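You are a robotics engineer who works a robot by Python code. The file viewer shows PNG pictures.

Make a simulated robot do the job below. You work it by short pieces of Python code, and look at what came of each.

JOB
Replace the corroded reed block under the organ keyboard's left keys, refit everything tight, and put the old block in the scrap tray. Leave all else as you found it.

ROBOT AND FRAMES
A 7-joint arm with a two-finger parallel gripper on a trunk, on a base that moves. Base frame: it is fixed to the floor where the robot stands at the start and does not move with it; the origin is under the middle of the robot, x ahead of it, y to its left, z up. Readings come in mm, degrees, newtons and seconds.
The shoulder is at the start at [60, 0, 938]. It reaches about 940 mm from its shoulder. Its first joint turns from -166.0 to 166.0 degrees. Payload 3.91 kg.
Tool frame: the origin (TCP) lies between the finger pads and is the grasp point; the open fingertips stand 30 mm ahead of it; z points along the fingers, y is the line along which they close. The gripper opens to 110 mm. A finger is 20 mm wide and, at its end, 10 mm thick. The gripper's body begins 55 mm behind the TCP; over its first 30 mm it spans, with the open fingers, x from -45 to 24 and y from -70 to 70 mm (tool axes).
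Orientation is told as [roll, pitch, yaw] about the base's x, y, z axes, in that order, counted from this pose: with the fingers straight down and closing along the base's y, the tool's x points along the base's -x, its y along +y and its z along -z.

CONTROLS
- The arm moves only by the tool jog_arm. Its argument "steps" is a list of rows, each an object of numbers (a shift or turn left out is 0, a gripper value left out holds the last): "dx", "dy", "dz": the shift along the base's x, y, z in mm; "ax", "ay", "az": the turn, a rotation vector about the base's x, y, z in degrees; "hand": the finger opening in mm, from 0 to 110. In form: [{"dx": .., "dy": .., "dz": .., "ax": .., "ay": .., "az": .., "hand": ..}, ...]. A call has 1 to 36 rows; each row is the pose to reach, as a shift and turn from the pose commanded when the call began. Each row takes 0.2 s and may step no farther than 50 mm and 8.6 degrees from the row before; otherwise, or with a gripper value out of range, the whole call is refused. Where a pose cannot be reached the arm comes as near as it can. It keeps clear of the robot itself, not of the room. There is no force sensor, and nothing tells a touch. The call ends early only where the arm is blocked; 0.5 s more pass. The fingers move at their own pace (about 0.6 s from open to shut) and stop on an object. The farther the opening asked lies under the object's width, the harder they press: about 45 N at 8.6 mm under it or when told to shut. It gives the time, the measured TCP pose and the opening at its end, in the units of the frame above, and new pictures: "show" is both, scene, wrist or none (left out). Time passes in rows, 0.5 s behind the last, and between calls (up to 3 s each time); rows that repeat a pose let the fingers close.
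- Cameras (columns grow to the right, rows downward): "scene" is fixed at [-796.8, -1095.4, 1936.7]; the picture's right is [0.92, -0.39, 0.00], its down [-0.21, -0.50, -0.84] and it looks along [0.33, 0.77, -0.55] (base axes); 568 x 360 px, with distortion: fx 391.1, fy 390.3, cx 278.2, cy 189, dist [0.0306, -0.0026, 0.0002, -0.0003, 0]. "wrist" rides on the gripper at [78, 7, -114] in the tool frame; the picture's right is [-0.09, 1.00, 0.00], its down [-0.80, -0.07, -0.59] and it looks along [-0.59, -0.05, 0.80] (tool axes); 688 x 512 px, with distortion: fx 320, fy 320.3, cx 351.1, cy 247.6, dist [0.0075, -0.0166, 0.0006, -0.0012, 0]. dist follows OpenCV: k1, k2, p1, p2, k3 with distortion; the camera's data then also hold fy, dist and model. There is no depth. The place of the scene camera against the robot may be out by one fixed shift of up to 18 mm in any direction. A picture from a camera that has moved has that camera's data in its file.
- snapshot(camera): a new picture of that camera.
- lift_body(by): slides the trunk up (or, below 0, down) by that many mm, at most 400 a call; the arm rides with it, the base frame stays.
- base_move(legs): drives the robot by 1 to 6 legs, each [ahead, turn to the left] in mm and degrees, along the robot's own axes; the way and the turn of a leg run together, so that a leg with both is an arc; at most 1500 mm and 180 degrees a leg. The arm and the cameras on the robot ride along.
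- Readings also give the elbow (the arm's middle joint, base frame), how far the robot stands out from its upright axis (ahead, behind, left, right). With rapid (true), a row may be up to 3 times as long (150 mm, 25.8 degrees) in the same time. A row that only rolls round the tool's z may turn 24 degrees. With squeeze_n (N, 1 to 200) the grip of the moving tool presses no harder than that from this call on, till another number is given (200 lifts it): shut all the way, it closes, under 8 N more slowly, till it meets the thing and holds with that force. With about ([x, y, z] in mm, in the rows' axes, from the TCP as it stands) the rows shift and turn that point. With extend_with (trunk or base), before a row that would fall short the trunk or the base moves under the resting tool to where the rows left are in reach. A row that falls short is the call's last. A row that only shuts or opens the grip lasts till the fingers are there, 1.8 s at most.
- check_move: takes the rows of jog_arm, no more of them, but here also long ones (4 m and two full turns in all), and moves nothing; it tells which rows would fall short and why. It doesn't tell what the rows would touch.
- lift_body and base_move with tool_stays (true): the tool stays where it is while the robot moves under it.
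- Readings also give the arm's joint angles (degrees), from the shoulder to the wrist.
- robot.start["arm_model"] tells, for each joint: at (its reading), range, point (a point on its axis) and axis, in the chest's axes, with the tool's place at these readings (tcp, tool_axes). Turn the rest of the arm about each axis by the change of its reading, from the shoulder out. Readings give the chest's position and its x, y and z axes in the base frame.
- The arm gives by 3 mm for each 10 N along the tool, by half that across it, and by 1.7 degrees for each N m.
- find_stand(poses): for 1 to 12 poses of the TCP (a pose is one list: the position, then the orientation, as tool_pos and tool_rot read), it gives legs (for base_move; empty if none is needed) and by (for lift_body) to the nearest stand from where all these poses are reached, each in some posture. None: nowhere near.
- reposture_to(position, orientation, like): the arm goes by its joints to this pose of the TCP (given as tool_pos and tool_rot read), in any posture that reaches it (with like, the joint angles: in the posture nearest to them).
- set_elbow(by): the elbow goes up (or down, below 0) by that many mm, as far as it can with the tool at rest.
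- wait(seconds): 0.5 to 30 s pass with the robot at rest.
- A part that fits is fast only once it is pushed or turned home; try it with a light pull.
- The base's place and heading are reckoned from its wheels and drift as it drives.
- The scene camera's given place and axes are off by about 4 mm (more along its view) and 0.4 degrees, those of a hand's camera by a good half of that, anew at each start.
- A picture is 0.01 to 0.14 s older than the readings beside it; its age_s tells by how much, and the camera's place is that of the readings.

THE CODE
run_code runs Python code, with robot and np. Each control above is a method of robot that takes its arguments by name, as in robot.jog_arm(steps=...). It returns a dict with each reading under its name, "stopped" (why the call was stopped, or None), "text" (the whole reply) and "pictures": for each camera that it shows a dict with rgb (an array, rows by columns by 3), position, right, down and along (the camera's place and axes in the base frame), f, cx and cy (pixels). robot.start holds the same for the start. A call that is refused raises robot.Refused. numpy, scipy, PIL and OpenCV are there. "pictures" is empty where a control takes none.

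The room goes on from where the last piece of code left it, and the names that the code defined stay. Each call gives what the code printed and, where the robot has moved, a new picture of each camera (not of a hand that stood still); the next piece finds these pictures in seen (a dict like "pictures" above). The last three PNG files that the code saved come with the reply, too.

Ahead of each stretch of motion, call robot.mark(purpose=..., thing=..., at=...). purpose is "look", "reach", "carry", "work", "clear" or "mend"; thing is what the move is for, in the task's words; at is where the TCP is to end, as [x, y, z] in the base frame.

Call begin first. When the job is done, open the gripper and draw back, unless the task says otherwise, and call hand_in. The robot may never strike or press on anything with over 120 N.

Request:
begin()

```text
The code runs in /workdir/runs/start0.
time_s: 0.0
tool_pos: [92.1, -306.7, 991.4]
tool_rot: [0.0, -0.1, 0.1]
finger_gap: 110.0
joint angles: [20.3, -15.3, -52.2, 125.7, -13.9, 64.7, -65.4]
elbow: [-23.6, 0.9, 1309.5]
trunk travel left (down, up): [-383.0, 227.0]
robot x, y, heading: [-2.1, -0.6, -0.1]
stands out: [250.0, 253.0, 258.0, 377.0]
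chest position: [-10.0, 0.5, 939.6]
chest axes: [[0.9999, 0.0, 0.0106], [0.0, 1.0, 0.0], [-0.0106, 0.0, 0.9999]]
at 0 s; pictures: scene, wrist
```

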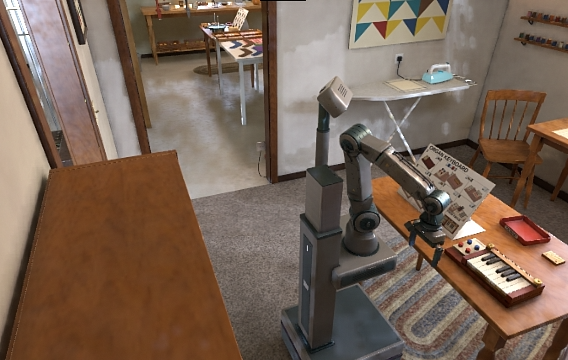

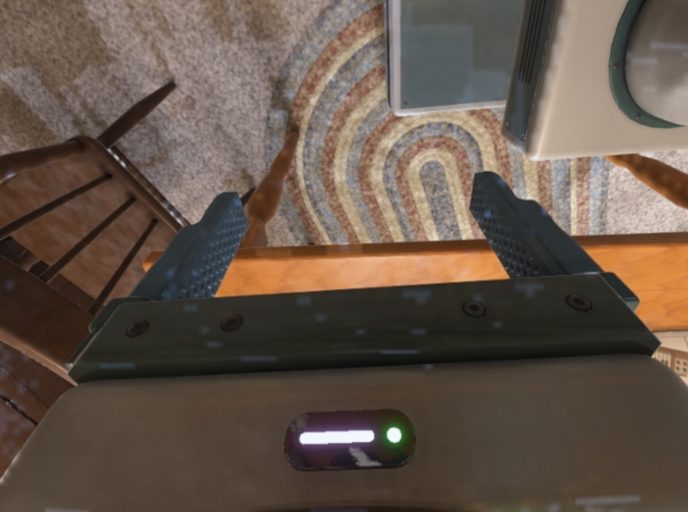

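```python
import cv2, json
from PIL import Image
print({k:v for k,v in robot.start.items() if k!='pictures'})
for k,p in robot.start['pictures'].items():
    print(k,{a:b for a,b in p.items() if a!='rgb'})
im=robot.start['pictures']['scene']['rgb']
Image.fromarray(im[130:340,370:568]).resize((198*5,210*5),Image.BICUBIC).save('c.png')
print([m for m in dir(robot) if not m.startswith('_')])
```

```text
{'stopped': None, 'text': 'time_s: 0.0\ntool_pos: [92.1, -306.7, 991.4]\ntool_rot: [0.0, -0.1, 0.1]\nfinger_gap: 110.0\njoint angles: [20.3, -15.3, -52.2, 125.7, -13.9, 64.7, -65.4]\nelbow: [-23.6, 0.9, 1309.5]\ntrunk travel left (down, up): [-383.0, 227.0]\nrobot x, y, heading: [-2.1, -0.6, -0.1]\nstands out: [250.0, 253.0, 258.0, 377.0]\nchest position: [-10.0, 0.5, 939.6]\nchest axes: [[0.9999, 0.0, 0.0106], [0.0, 1.0, 0.0], [-0.0106, 0.0, 0.9999]]', 'time_s': 0.0, 'tool_pos': [92.1, -306.7, 991.4], 'tool_rot': [0.0, -0.1, 0.1], 'finger_gap': 110.0, 'joint angles': [20.3, -15.3, -52.2, 125.7, -13.9, 64.7, -65.4], 'elbow': [-23.6, 0.9, 1309.5], 'trunk travel left (down, up)': [-383.0, 227.0], 'robot x, y, heading': [-2.1, -0.6, -0.1], 'stands out': [250.0, 253.0, 258.0, 377.0], 'chest position': [-10.0, 0.5, 939.6], 'chest axes': [[0.9999, 0.0, 0.0106], [0.0, 1.0, 0.0], [-0.0106, 0.0, 0.9999]], 'arm_model': {'at': [20.3, -15.3, -52.22, 125.7, -13.91, 64.65, -65.43], 'range': [[-164.0, 164.0], [-84.0, 118.0], [-147.0, 147.0], [2.0, 147.0], [-164.0, 164.0], [-115.0, 115.0], [-172.0, 172.0]], 'point': [[68.2, 0.0, -162.6], [69.9, 0.0, -2.6], [42.8, 10.4, 107.6], [-9.6, -1.0, 370.9], [30.4, -111.1, 355.3], [117.8, -306.7, 251.6], [116.4, -306.7, 181.6]], 'axis': [[-0.0106, 0.0, -0.9999], [0.3469, 0.9379, -0.0037], [-0.2373, 0.0916, 0.9671], [0.9297, 0.3101, 0.1987], [0.3672,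 -0.8219, -0.4355], [0.9092, 0.4159, -0.0181], [-0.0199, 0.0, -0.9998]], 'slides': [False, False, False, False, False, False, False], 'tcp': [113.7, -306.7, 46.7], 'tool_axes': [[-0.9998, -0.0002, 0.0199], [-0.0002, 1.0, 0.0], [-0.0199, 0.0, -0.9998]]}}
scene {'position': array([ -796.8, -1095.4,  1936.7]), 'right': array([ 0.9195, -0.3932,  0.    ]), 'down': array([-0.2144, -0.5014, -0.8383]), 'along': array([ 0.3296,  0.7707, -0.5453]), 'f': 391.1, 'cx': 278.2, 'cy': 189.0, 'fy': 390.3, 'dist': array([ 0.0306, -0.0026,  0.0002, -0.0003,  0.    ]), 'model': 'radial', 'age_s': 0.054}
wrist {'position': array([  15.2, -301. , 1104.4]), 'right': array([ 0.0869,  0.9962, -0.0012]), 'down': array([ 0.8013, -0.0692,  0.5943]), 'along': array([ 0.5919, -0.0526, -0.8043]), 'f': 320.0, 'cx': 351.1, 'cy': 247.6, 'fy': 320.3, 'dist': array([ 0.0075, -0.0166,  0.0006, -0.0012,  0.    ]), 'model': 'radial', 'age_s': 0.016}
['Refused', 'start']
at 0 s; pictures: c.png
```

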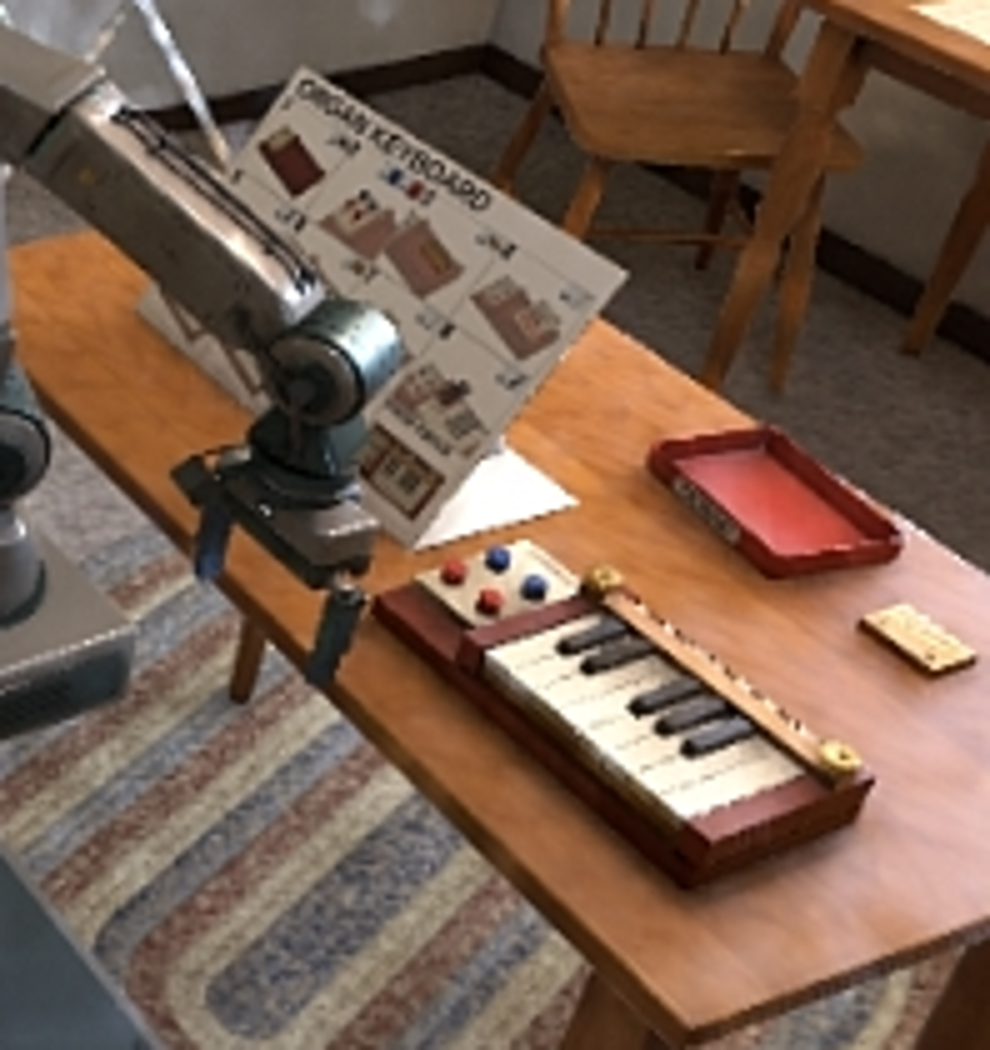

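```python
from scipy.spatial.transform import Rotation as Rot
def K(p): return np.array([[p['f'],0,p['cx']],[0,p.get('fy',p['f']),p['cy']],[0,0,1.]])
def ray(p,u,v):
    x=cv2.undistortPoints(np.array([[[u,v]]],float),K(p),np.array(p['dist'],float))[0,0]
    d=x[0]*np.array(p['right'])+x[1]*np.array(p['down'])+np.array(p['along'])
    return d/np.linalg.norm(d)
def onz(p,u,v,z):
    d=ray(p,u,v);o=np.array(p['position']);return o+d*(z-o[2])/d[2]
def proj(p,X):
    X=np.atleast_2d(np.array(X,float))-p['position']
    c=np.stack([X@p['right'],X@p['down'],X@p['along']],1)
    return cv2.projectPoints(c,np.zeros(3),np.zeros(3),K(p),np.array(p['dist'],float))[0][:,0]
def tri(obs):
    A=np.zeros((3,3));b=np.zeros(3)
    for p,u,v in obs:
        d=ray(p,u,v);M=np.eye(3)-np.outer(d,d);A+=M;b+=M@p['position']
    X=np.linalg.solve(A,b)
    return X,[np.round(proj(p,X)[0]-[u,v],1) for p,u,v in obs]
np.set_printoptions(precision=1,suppress=True)
S0=robot.start['pictures']['scene'];W0=robot.start['pictures']['wrist']
def sc(u,v): return (370+(u+.5)/5-.5,130+(v+.5)/5-.5)
for z in (650,700,750,800):
    print(z,'corner scene',onz(S0,*sc(690,1030),z),'edge',onz(S0,*sc(10,360),z),'wrist',onz(W0,147,258,z),onz(W0,680,234,z))
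```

```text
650 corner scene [ 379.4 -558.1  650. ] edge [421.6 390.2 650. ] wrist [ 341.  -699.9  650. ] [369.1 240.2 650. ]
700 corner scene [ 333.7 -579.   700. ] edge [374.3 332.5 700. ] wrist [ 305.1 -656.   700. ] [330.1 180.6 700. ]
750 corner scene [ 288.  -599.9  750. ] edge [326.9 274.8 750. ] wrist [ 269.3 -612.1  750. ] [291.2 121.1 750. ]
800 corner scene [ 242.3 -620.7  800. ] edge [279.6 217.  800. ] wrist [ 233.4 -568.2  800. ] [252.3  61.5 800. ]
at 0 s; pictures: none, as the robot has not moved
```

```python
for n,(u,v),z in [('kb near right bottom',(690,885),750),('kb far right bottom',(858,822),750),('kb near left',(375,610),755),('nutL',(603,578),810),('nutR',(840,755),810),('tray',(775,510),755),('new',(918,636),760),('card bottom right',(415,548),755),('paper corner',(577,502),750),('card bl',(140,310),755),('knobs',(495,580),790),('table far',(990,575),750),('table far2',(610,325),750)]:
    print(n,onz(S0,*sc(u,v),z))
for z in (900,950,1000,1050): print(z,onz(S0,*sc(628,272),z),onz(S0,*sc(303,67),z))
Image.fromarray(S0['rgb']).resize((568*2,720),Image.BICUBIC).save('c.png')
```

```text
kb near right bottom [ 395.8 -507.7  750. ]
kb far right bottom [ 567.5 -512.2  750. ]
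kb near left [ 394.4 -182.6  755. ]
nutL [ 547.2 -268.6  810. ]
nutR [ 546.9 -489.8  810. ]
tray [ 837.8 -218.6  755. ]
new [ 792.6 -390.9  760. ]
card bottom right [ 488.8 -131.2  755. ]
paper corner [ 684.4 -134.5  750. ]
card bl [507.9 293.9 755. ]
knobs [ 482.9 -219.8  790. ]
table far [ 939.2 -354.3  750. ]
table far2 [958.5  77.7 750. ]
900 [828.6  -7.9 900. ] [851.3 475.9 900. ]
950 [750.2 -60.4 950. ] [771.8 400.1 950. ]
1000 [ 671.8 -112.8 1000. ] [ 692.3  324.4 1000. ]
1050 [ 593.5 -165.3 1050. ] [ 612.8  248.6 1050. ]
at 0 s; pictures: c.png
```

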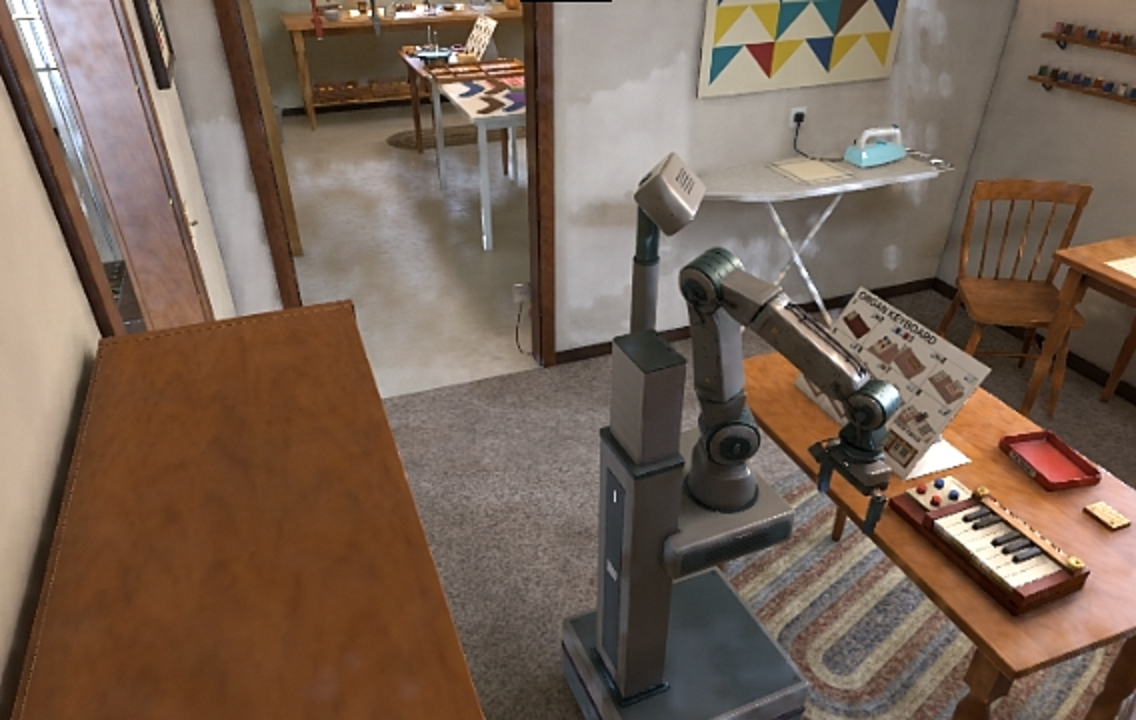

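```python
R0=np.diag([-1.,1,-1])
def Rm(rpy): return Rot.from_euler('xyz',rpy,degrees=True)*Rot.from_matrix(R0)
def rpy_of(R): return (R*Rot.from_matrix(R0).inv()).as_euler('xyz',degrees=True)
ST={'p':np.array(robot.start['tool_pos'],float),'R':Rm(robot.start['tool_rot']),'h':110.,'last':robot.start}
def plan(wps,v=40.,w=7.,ease=True,hold=0,blend=0.):
    # wps: list of (pos, rpy or Rotation or None, hand or None)
    P=[ST['p'].copy()];Rs=[ST['R']];H=[ST['h']]
    for wp in wps:
        p,r,h=(list(wp)+[None,None])[:3]
        P.append(P[-1].copy() if p is None else np.array(p,float))
        Rs.append(Rs[-1] if r is None else (r if isinstance(r,Rot) else Rm(r)))
        H.append(H[-1] if h is None else float(h))
    c=[max(np.linalg.norm(P[i+1]-P[i])/v,np.degrees((Rs[i+1]*Rs[i].inv()).magnitude())/w,1e-3) for i in range(len(P)-1)]
    cum=np.r_[0,np.cumsum(c)];T=cum[-1]
    def at(s):
        s=min(max(s,0),T);i=min(np.searchsorted(cum,s,side='right')-1,len(c)-1);f=(s-cum[i])/c[i]
        return P[i]+f*(P[i+1]-P[i]),Rot.from_rotvec(f*(Rs[i+1]*Rs[i].inv()).as_rotvec())*Rs[i],H[i]+f*(H[i+1]-H[i])
    if ease:
        n=int(np.ceil(T+1.5));sp=np.minimum(np.minimum(np.arange(1,n+1),np.arange(n,0,-1))/2.5,1.0)
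        while T/sp.sum()>1.0:
            n+=1;sp=np.minimum(np.minimum(np.arange(1,n+1),np.arange(n,0,-1))/2.5,1.0)
        ss=np.cumsum(sp)/sp.sum()*T
    else:
        n=max(1,int(np.ceil(T)));ss=np.arange(1,n+1)/n*T
    out=[]
    for s in ss:
        p,R,h=at(s)
        if blend>0:
            b=min(blend,s,T-s)
            if b>0: p=np.mean([at(s+k*b)[0] for k in np.linspace(-1,1,9)],0)
        out.append((p,R,h))
    out+= [out[-1]]*hold
    return out
def rows_of(poses):
    rows=[]
    for p,R,h in poses:
        d=p-ST['p'];a=np.degrees((R*ST['R'].inv()).as_rotvec())
        rows.append(dict(dx=float(d[0]),dy=float(d[1]),dz=float(d[2]),ax=float(a[0]),ay=float(a[1]),az=float(a[2]),hand=float(np.clip(h,0,110))))
    return rows
def rep(r):
    print({k:r.get(k) for k in ('stopped','time_s','tool_pos','tool_rot','finger_gap','joint angles','elbow')})
def run(poses,show='none',**kw):
    for i in range(0,len(poses),36):
        ch=poses[i:i+36]
        r=robot.jog_arm(steps=rows_of(ch),show=show if i+36>=len(poses) else 'none',**kw)
        ST['last']=r
        if r['stopped']:
            print('STOPPED',r['text']);ST['p']=np.array(r['tool_pos'],float);ST['R']=Rm(r['tool_rot']);ST['h']=ch[-1][2];return r
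        ST['p'],ST['R'],ST['h']=ch[-1][0].copy(),ch[-1][1],ch[-1][2]
    rep(r);print('cmd',ST['p'],rpy_of(ST['R']))
    return r
def go(wps,show='none',kw={},**k): return run(plan(wps,**k),show=show,**kw)
def chk(wps,**k):
    ps=plan(wps,**k)
    if len(ps)>36: ps=[ps[int(i)] for i in np.linspace(0,len(ps)-1,36)]
    print(robot.check_move(steps=rows_of(ps))['text'])
def camat(p,R):
    c=dict(W0);M=R.as_matrix();Rs=Rm(robot.start['tool_rot']).as_matrix()
    c['position']=np.array(p)+M@(Rs.T@(W0['position']-np.array(robot.start['tool_pos'])))
    for k in('right','down','along'): c[k]=M@(Rs.T@W0[k])
    return c
card=[[489,-131,755],[500,294,755],[660,-115,1010],[670,310,1010]]
c=camat([400,40,1050],Rm([0,-30,0]));print(c['position'],proj(c,card),proj(c,[[395,-183,755],[547,-268,810],[547,-490,810]]))
chk([([400,40,1050],[0,-30,0])])
```

```text
[ 277.    45.8 1109.6] [[189.3  37.6]
 [586.3   8.3]
 [242.6 306.2]
 [590.6 286.5]] [[ 76.3 -58.2]
 [ 97.7 127.7]
 [-57.  148.2]]
every row is in reach
at 0 s; pictures: scene, wrist
```

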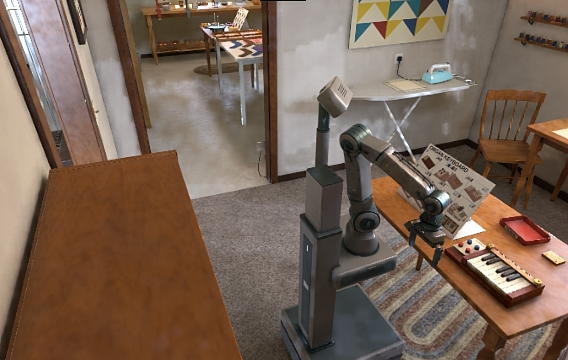

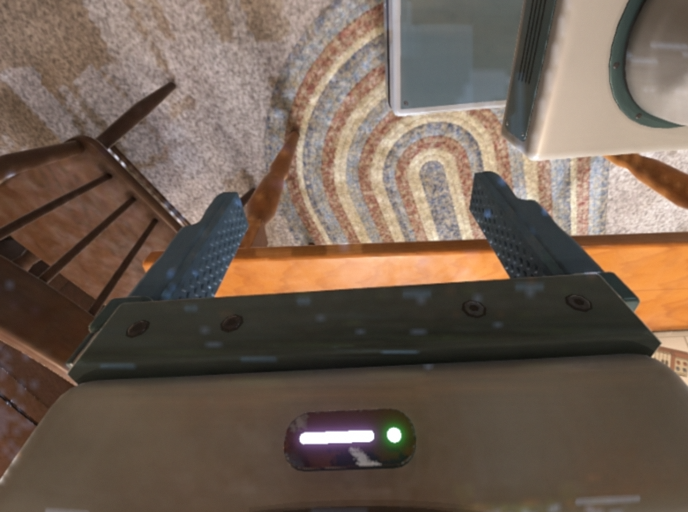

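```python
c=camat([385,60,1075],Rm([0,-33,0]));print(c['position'],proj(c,card))
robot.mark(purpose='look',thing='instruction card of the organ keyboard',at=[385,60,1075])
r=go([([385,60,1075],[0,-33,0])],show='both')
W1=r['pictures']['wrist']
Image.fromarray(W1['rgb'][:310,140:640][::-1,::-1]).resize((1500,930),Image.LANCZOS).save('c.png')
```

```text
[ 259.1   65.8 1128.1] [[175.7  20.9]
 [559.1  -8.9]
 [233.9 279.8]
 [559.  260.2]]
{'stopped': None, 'time_s': 5.6, 'tool_pos': [386.5, 60.4, 1074.4], 'tool_rot': [0.0, -32.7, -0.3], 'finger_gap': 110.0, 'joint angles': [66.9, -45.2, 44.3, 128.9, 49.5, 61.1, -39.3], 'elbow': [-14.3, 241.7, 1223.9]}
cmd [ 385.   60. 1075.] [  0. -33.  -0.]
at 6 s; pictures: scene, wrist, c.png
```

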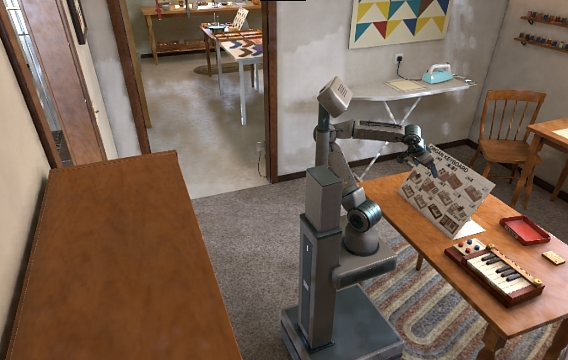

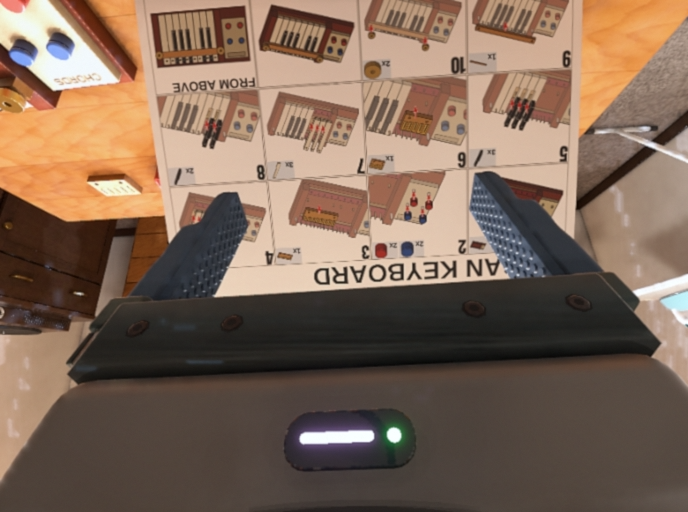

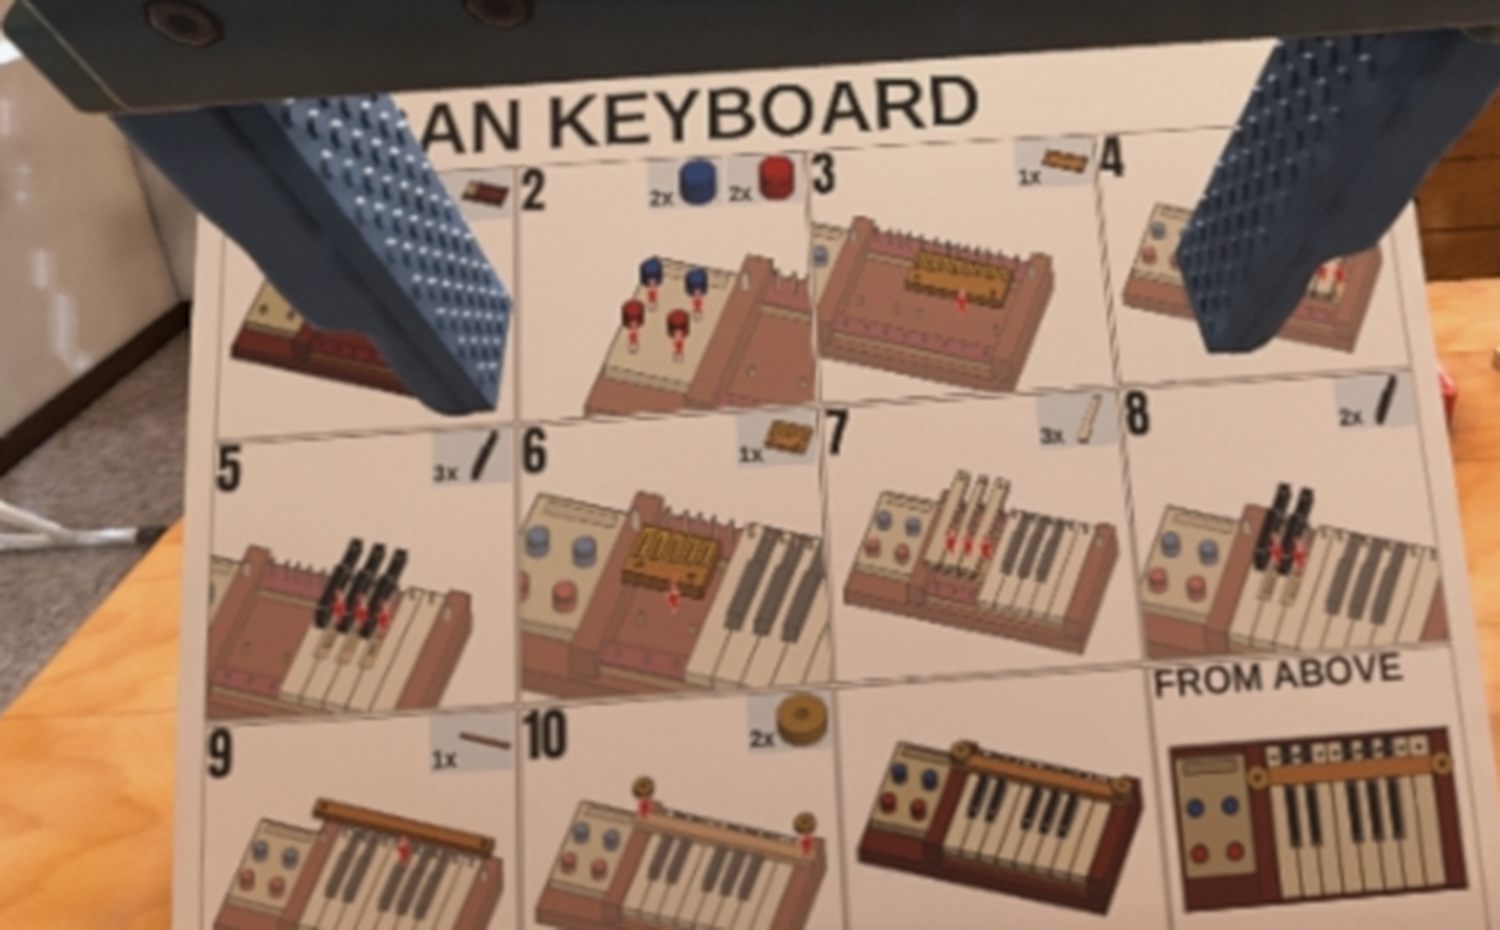

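```python
def snap(cam='wrist',n=1):
    ims=[];
    for i in range(n):
        r=robot.snapshot(camera=cam);p=r['pictures'][cam];ims.append(p['rgb'].astype(float))
    p=dict(p);p['rgb']=np.clip(np.mean(ims,0)+.5,0,255).astype(np.uint8);return p
def crop(p,u0,v0,u1,v1,s,name='c.png',flip=False,grid=0,pts=None):
    im=p['rgb'][v0:v1,u0:u1]
    im=cv2.resize(im,None,fx=s,fy=s,interpolation=cv2.INTER_CUBIC).copy()
    if grid:
        for u in range((u0//grid+1)*grid,u1,grid):
            x=int((u-u0+.5)*s);cv2.line(im,(x,0),(x,8),(0,255,255),1);cv2.putText(im,str(u),(x-12,20),0,.4,(0,255,255),1)
        for v in range((v0//grid+1)*grid,v1,grid):
            y=int((v-v0+.5)*s);cv2.line(im,(0,y),(8,y),(0,255,255),1);cv2.putText(im,str(v),(10,y+4),0,.4,(0,255,255),1)
    if pts is not None:
        for u,v in pts: cv2.drawMarker(im,(int((u-u0+.5)*s),int((v-v0+.5)*s)),(0,255,0),cv2.MARKER_CROSS,9,1)
    if flip: im=im[::-1,::-1]
    Image.fromarray(im).save(name)
W1=snap('wrist',4)
crop(W1,355,0,585,175,6,'a.png',flip=True)
crop(W1,145,0,375,190,6,'b.png',flip=True)
crop(W1,0,0,170,220,5,'c.png',flip=True)
```

```text
at 6 s; pictures: a.png, b.png, c.png
```

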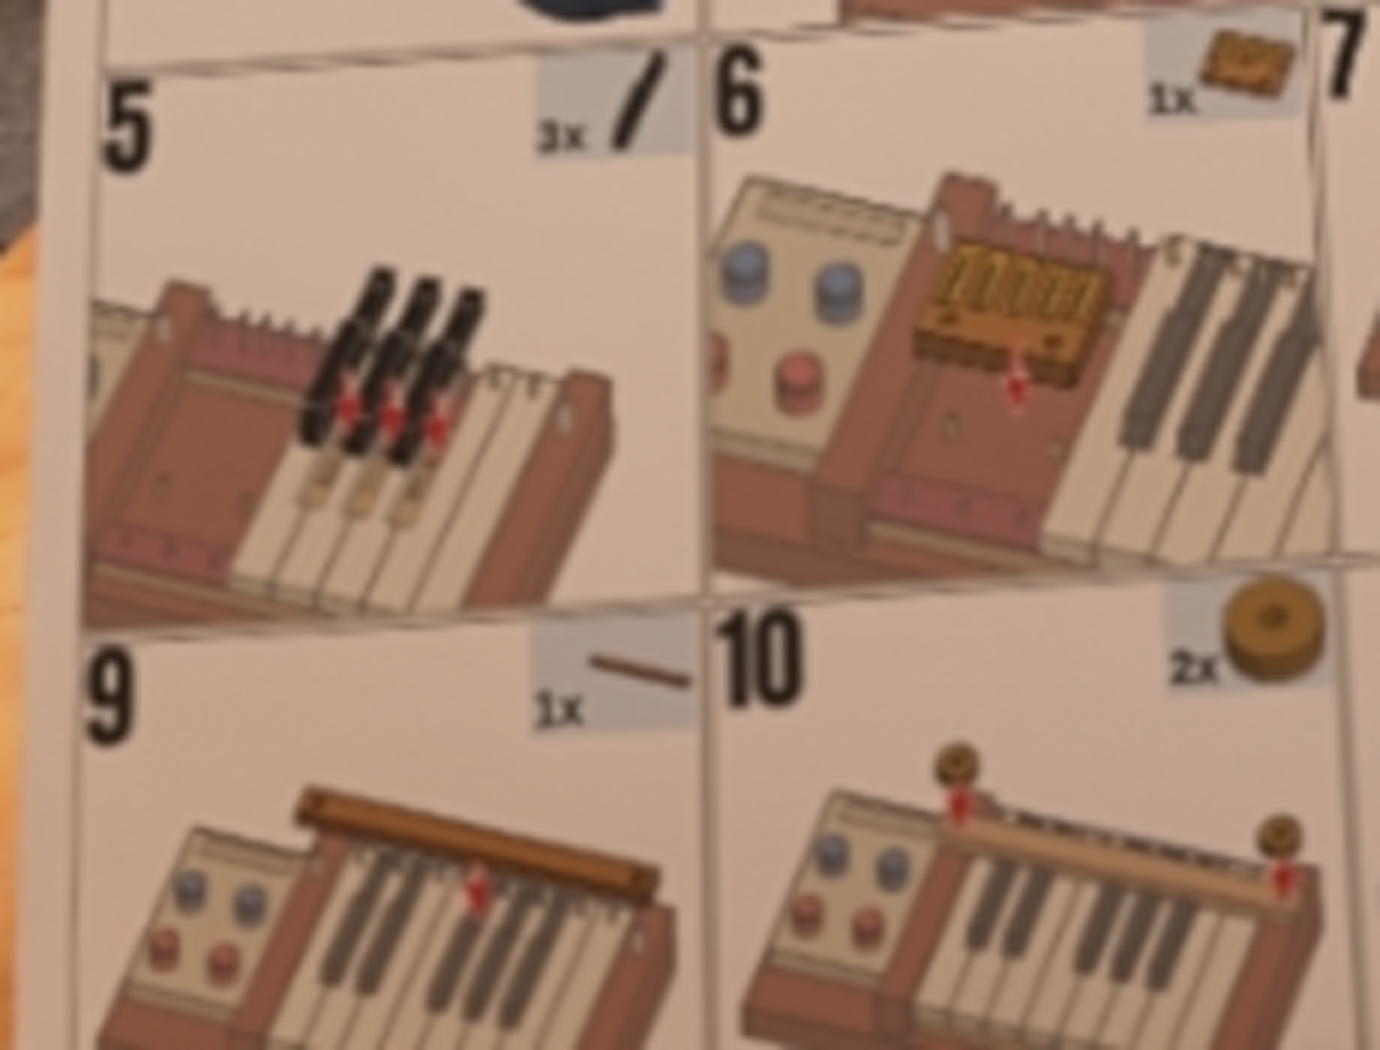

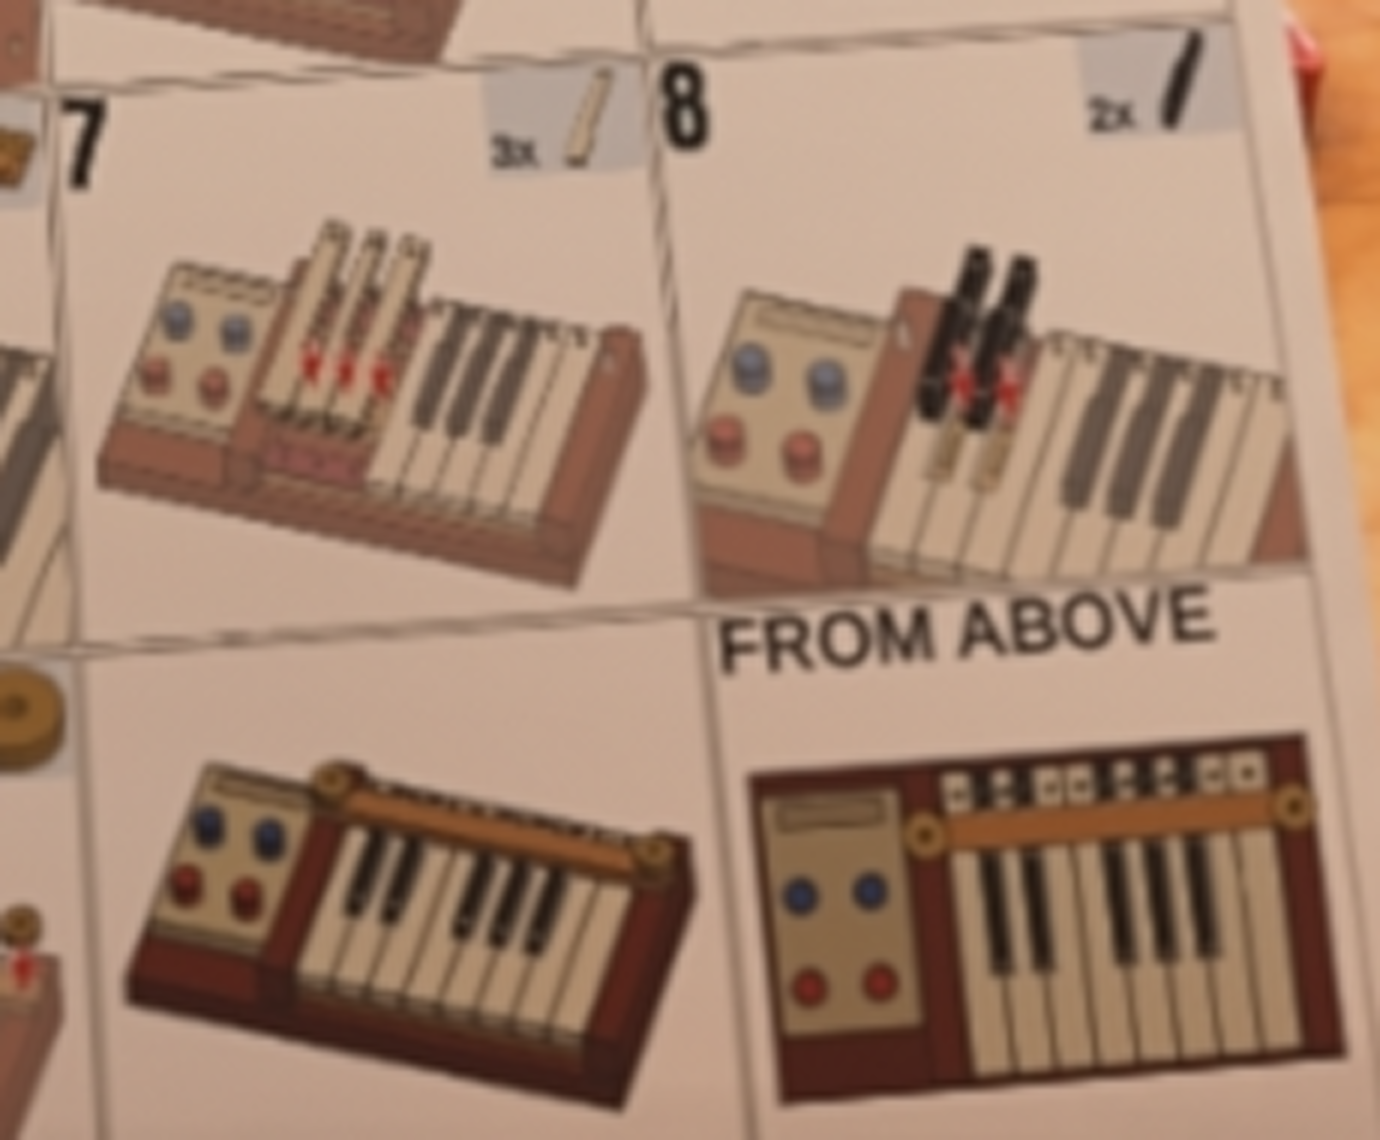

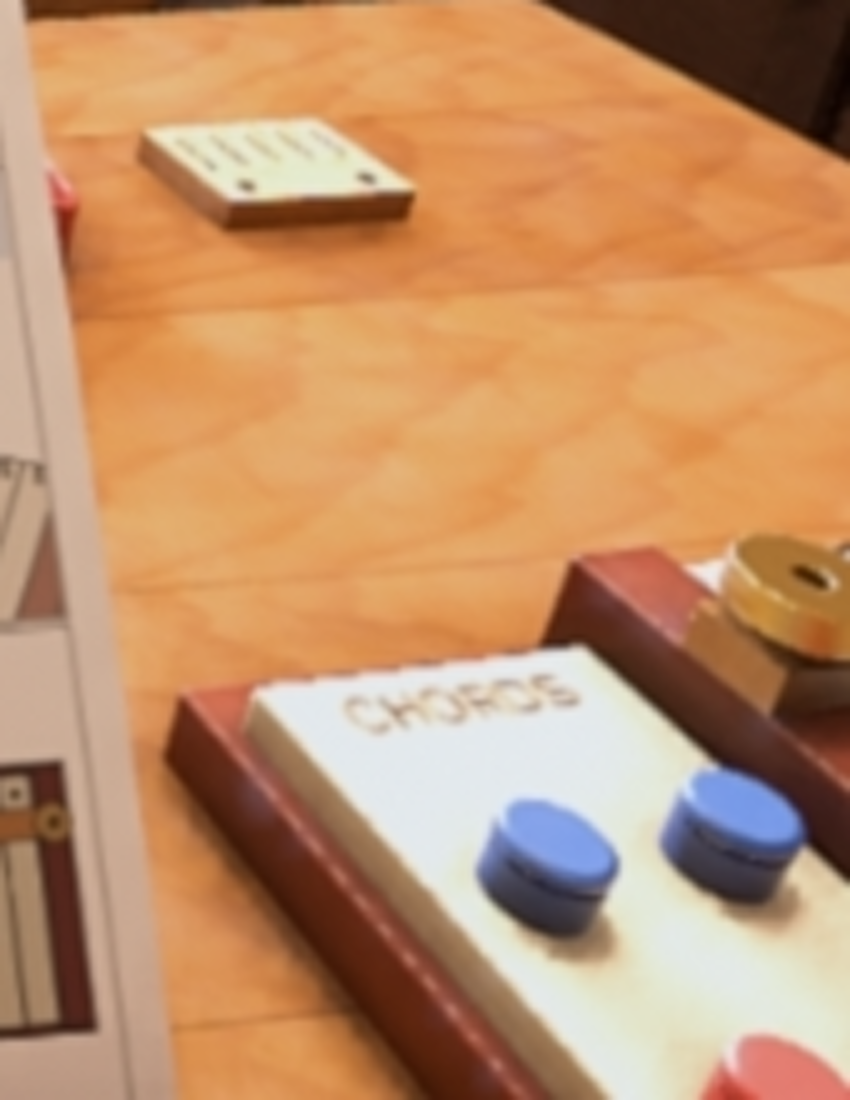

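```python
S1=snap('scene',4)
crop(S1,330,130,568,360,5,'a.png',grid=20)
print('chair foot',onz(W0,174,85,0),'chair seat corner',onz(W0,95,140,450),onz(W0,190,225,450))
print('table leg foot',onz(W0,296,128,0), onz(W0,610,158,0))
print('base corner',[onz(W0,392,112,z) for z in (150,200,250,300)])
print('shelf corner',[onz(W0,530,158,z) for z in (700,740,776)])
print('new block',tri([(W1,112,185),(S1,553.3,256.3)]))
print('nutL',tri([(W1,8,104),(S1,490.3,244.6)]))
poses=[[547,-490,815,0,0,0],[547,-268,815,0,0,0],[400,-280,790,0,0,90],[790,-390,765,0,0,0],[790,-390,850,0,0,0],[830,-220,790,0,0,0]]
print(robot.find_stand(poses=poses)['text'])
```

```text
chair foot [ 151.7 -868.6    0. ] chair seat corner [ 179.6 -840.5  450. ] [ 395.7 -725.   450. ]
table leg foot [ 314.4 -514.1    0. ] [511.2 582.9   0. ]
base corner [array([ 253.5, -206.8,  150. ]), array([ 241. , -211.7,  200. ]), array([ 228.5, -216.7,  250. ]), array([ 216.1, -221.6,  300. ])]
shelf corner [array([188.3, -82.5, 700. ]), array([ 171.2, -104.1,  740. ]), array([ 155.8, -123.6,  776. ])]
new block (array([ 749.9, -407.9,  786.7]), [array([0.9, 3.1]), array([-0.9,  1.1])])
nutL (array([ 489.2, -301.4,  855.6]), [array([1.3, 4.5]), array([-0.9,  0.7])])
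legs: [[0.0, -26.6], [335.4, 0.0], [0.0, 26.6]]
by: -200.0
at 6 s; pictures: scene, wrist, a.png
```

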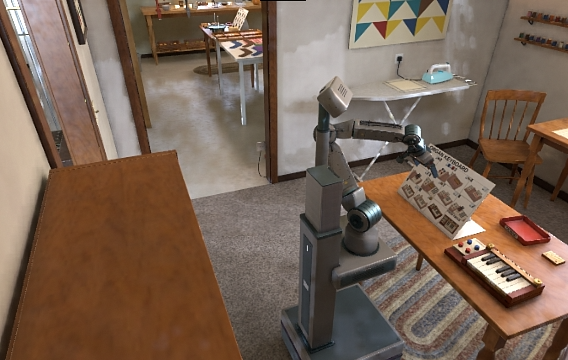

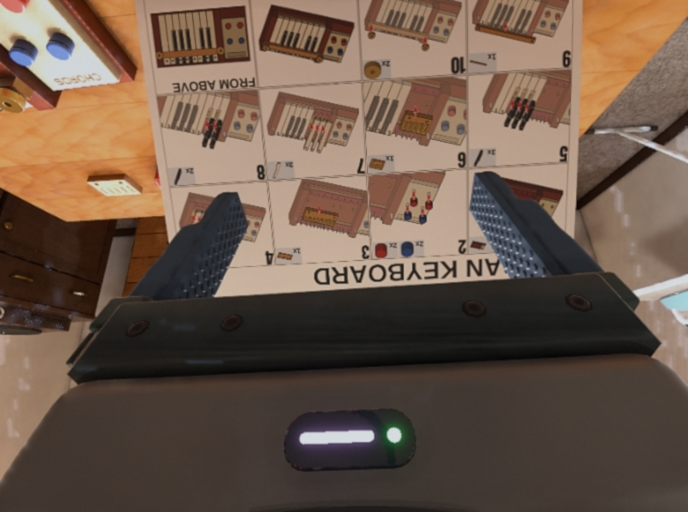

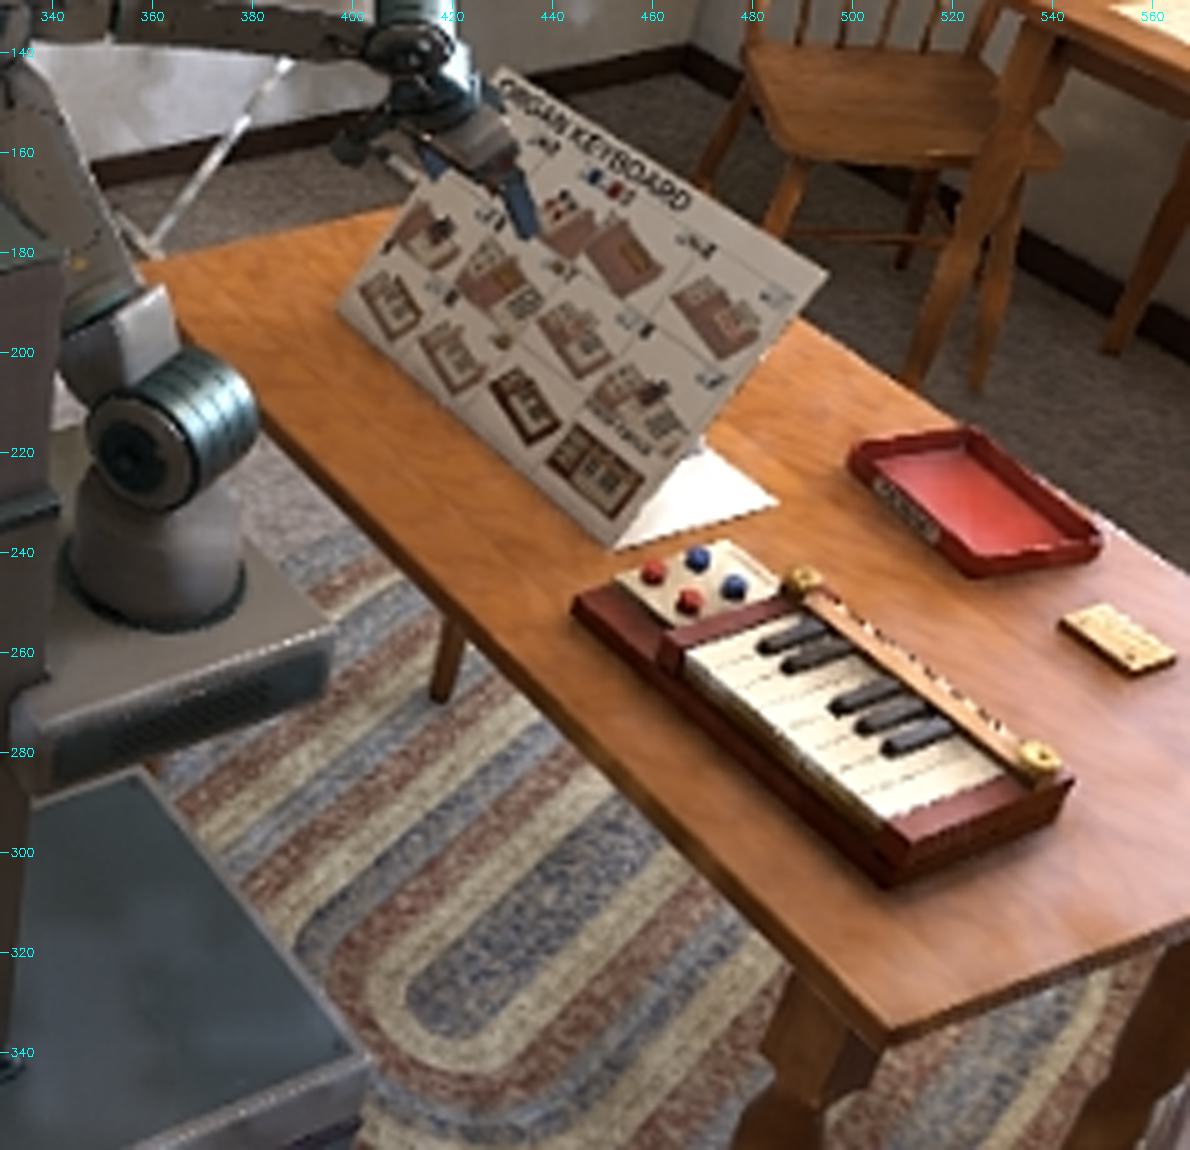

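```python
def tool_pts(r,pts):
    M=Rm(r['tool_rot']).as_matrix();return np.array(r['tool_pos'])+np.array(pts,float)@M.T
tips=[[0,60,30],[0,-60,30]]
a=proj(S0,tool_pts(robot.start,tips));b=proj(S1,tool_pts(ST['last'],tips));print(a,b)
crop(S0,400,220,460,280,12,'a.png',grid=10,pts=a)
crop(S1,395,130,455,190,12,'b.png',grid=10,pts=b)
for n,w,s in [('blue L',(60,47),(469,240.6)),('blue R',(23,53),(476.3,246.2)),('cheek far L',(55,106),(487,242)),('case far left',(134,80),(477,236))]:
    print(n,tri([(W1,*w),(S1,*s)]))
```

```text
[[406.5 242.4]
 [428.8 263.1]] [[413.3 162.5]
 [431.3 174.8]]
blue L (array([ 462. , -223.7,  823.8]), [array([1.5, 7.4]), array([-1.3,  0.9])])
blue R (array([ 460.9, -263.9,  825. ]), [array([1.7, 7.1]), array([-1.3,  0.9])])
cheek far L (array([ 510.6, -272. ,  840.6]), [array([0.7, 2.6]), array([-0.5,  0.5])])
case far left (array([ 532.6, -200.1,  803.1]), [array([ 1.9, 11.5]), array([-2.4,  1.7])])
at 6 s; pictures: a.png, b.png
```

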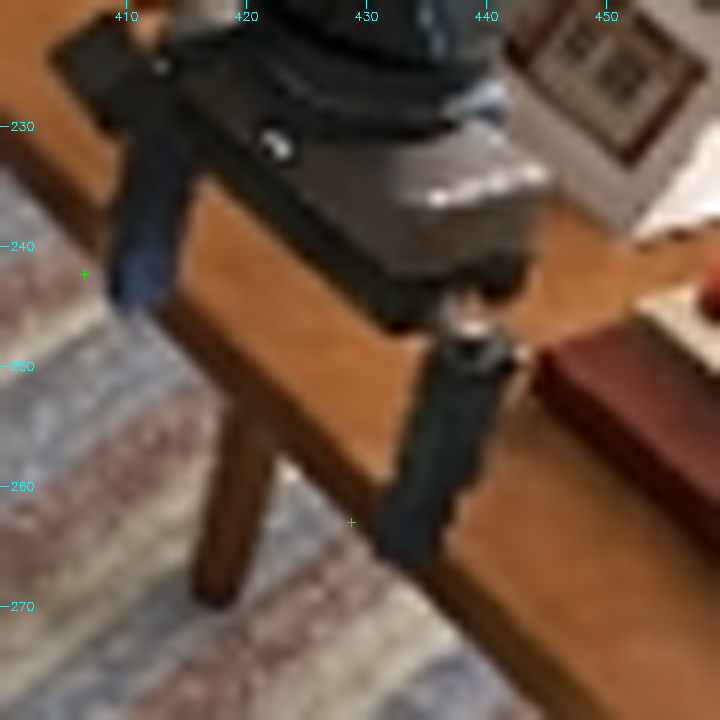

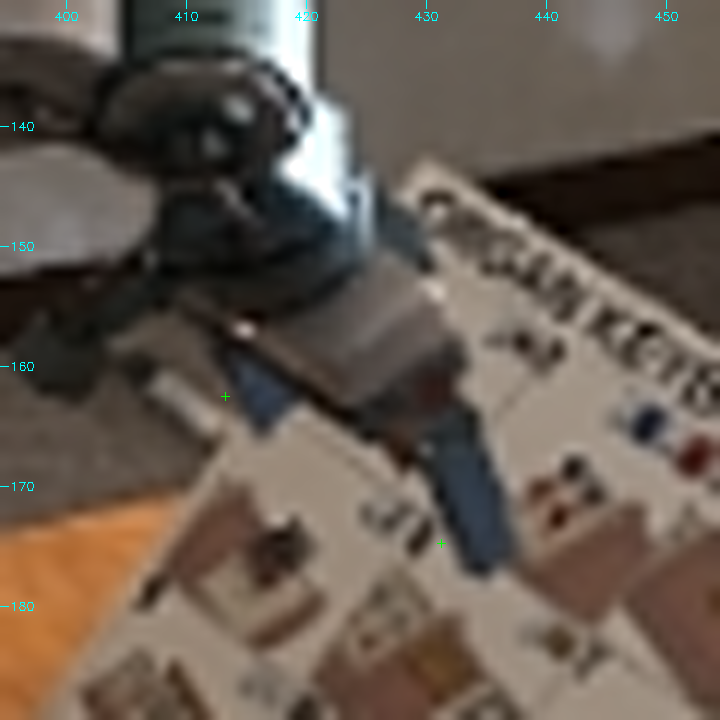

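```python
def fixS(p):
    p=dict(p);p['position']=S0['position']-15.5*S0['right']-9*S0['down'];return p
SS=fixS(S1)
for n,w,s in [('blue L',(60,47),(469,240.6)),('blue R',(23,53),(476.3,246.2)),('nut',(8,104),(490.3,244.6)),('new',(112,185),(553.3,256.3))]:
    print(n,tri([(W1,*w),(SS,*s)]))
for z in (740,760,780):
    print(z,'corner',onz(SS,508,335,z),'edge',onz(SS,357,182,z),'wrist',onz(W0,147,258,z),onz(W0,680,234,z))
z=770
for n,(u,v),dz in [('kb near right bottom',(690,885),0),('kb far right bottom',(858,822),0),('tray',(775,510),5),('new',(918,636),10),('card bottom right',(415,548),3),('paper corner',(577,502),0),('card bl',(140,310),3)]:
    print(n,onz(SS,*sc(u,v),z+dz))
for zz in (1000,1030,1060): print(onz(SS,495.3,184,zz))
print('shelf corner',tri([(W0,530,158),(SS,396,254)]))
```

```text
blue L (array([ 452.9, -213. ,  832.5]), [array([0.8, 4.1]), array([-0.7,  0.5])])
blue R (array([ 452.5, -252.7,  833. ]), [array([0.9, 4.1]), array([-0.7,  0.5])])
nut (array([ 480.6, -289.6,  862.7]), [array([0.7, 2.4]), array([-0.4,  0.4])])
new (array([ 738.4, -397. ,  794.3]), [array([0.8, 2.9]), array([-0.9,  1. ])])
740 corner [ 295.1 -580.7  740. ] edge [368.4 506.1 740. ] wrist [ 276.5 -620.9  740. ] [299. 133. 740.]
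760 corner [ 276.8 -589.   760. ] edge [348.8 479.7 760. ] wrist [ 262.1 -603.3  760. ] [283.4 109.2 760. ]
780 corner [ 258.4 -597.4  780. ] edge [329.3 453.3 780. ] wrist [ 247.8 -585.7  780. ] [267.8  85.4 780. ]
kb near right bottom [ 371.  -503.2  770. ]
kb far right bottom [ 540.8 -507.8  770. ]
tray [ 808.2 -217.2  775. ]
new [ 763.4 -387.8  780. ]
card bottom right [ 465.1 -129.1  773. ]
paper corner [ 656.5 -133.9  770. ]
card bl [484.  292.2 773. ]
[ 671.8  -94.5 1000. ]
[ 624.7 -126.  1030. ]
[ 577.7 -157.4 1060. ]
shelf corner (array([ 144.3, -135.1,  800.6]), [array([ 2.1, -1.1]), array([0.5, 0.2])])
at 6 s; pictures: none, as the robot has not moved
```

```python
robot.mark(purpose='reach',thing='organ keyboard',at=[450,-160,1075])
r=robot.base_move(legs=[[0,-84],[220,0],[0,84],[40,0]])
print(r['text'])
ST['p']=np.array(r['tool_pos'],float);ST['R']=Rm(r['tool_rot']);ST['last']=r
```

```text
time_s: 12.8
tool_pos: [116.9, -599.5, 1071.5]
tool_rot: [0.1, -32.7, -84.0]
finger_gap: 110.0
joint angles: [65.0, -48.4, 43.4, 129.6, 49.5, 62.3, -37.6]
elbow: [262.0, -165.1, 1212.2]
trunk travel left (down, up): [-383.0, 227.0]
robot x, y, heading: [16.9, -219.6, -83.6]
stands out: [411.0, 257.0, 316.0, 260.0]
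chest position: [2.6, -222.3, 938.9]
chest axes: [[0.1106, -0.9939, 0.0], [0.9938, 0.1106, 0.015], [-0.0149, -0.0017, 0.9999]]
stopped in leg 3: the robot was blocked (the scanner: something stands in the base's way); the commanded pose is now the measured one
at 13 s; pictures: scene, wrist
```

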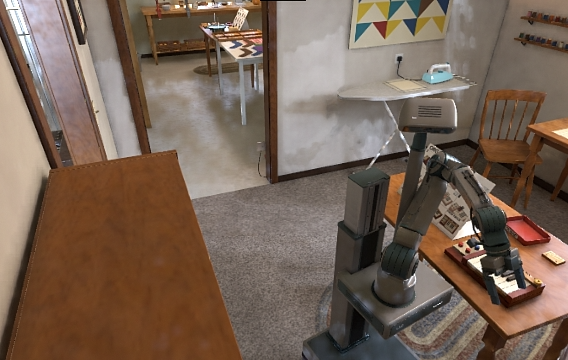

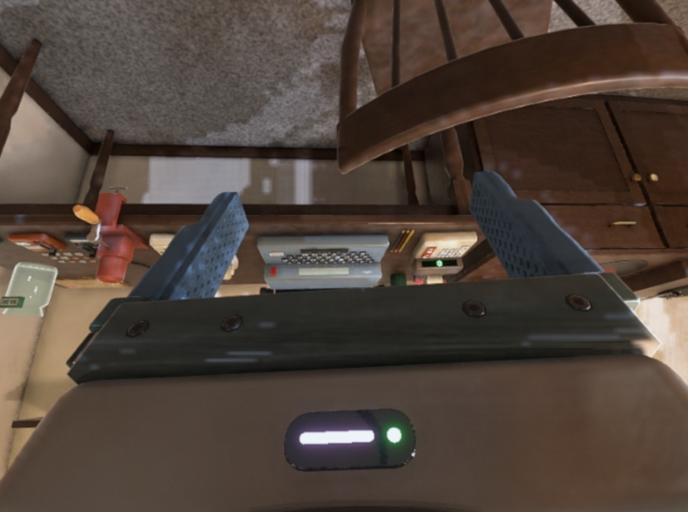

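```python
S2=fixS(snap('scene',3));W2=snap('wrist',2)
crop(S2,270,150,568,360,4,'a.png',grid=20)
for z in (700,800,900,1000): print(z,onz(S2,177,150,z),onz(S2,243,359,z))
def basepts(x,y,h,z,a=250,b=215):
    c,s=np.cos(np.radians(h)),np.sin(np.radians(h))
    return [[x+c*i-s*j,y+s*i+c*j,z] for i,j in((a,b),(a,-b),(-a,-b),(-a,b))]
crop(SS,250,230,450,360,5,'b.png',grid=20,pts=proj(SS,basepts(0,0,0,200)+basepts(0,0,0,0)))
```

```text
700 [-502.9 1400.3  700. ] [-597.3 -278.1  700. ]
800 [-527.5 1200.5  800. ] [-614.4 -342.9  800. ]
900 [-552.1 1000.8  900. ] [-631.4 -407.8  900. ]
1000 [-576.7  801.1 1000. ] [-648.4 -472.6 1000. ]
at 13 s; pictures: a.png, b.png
```

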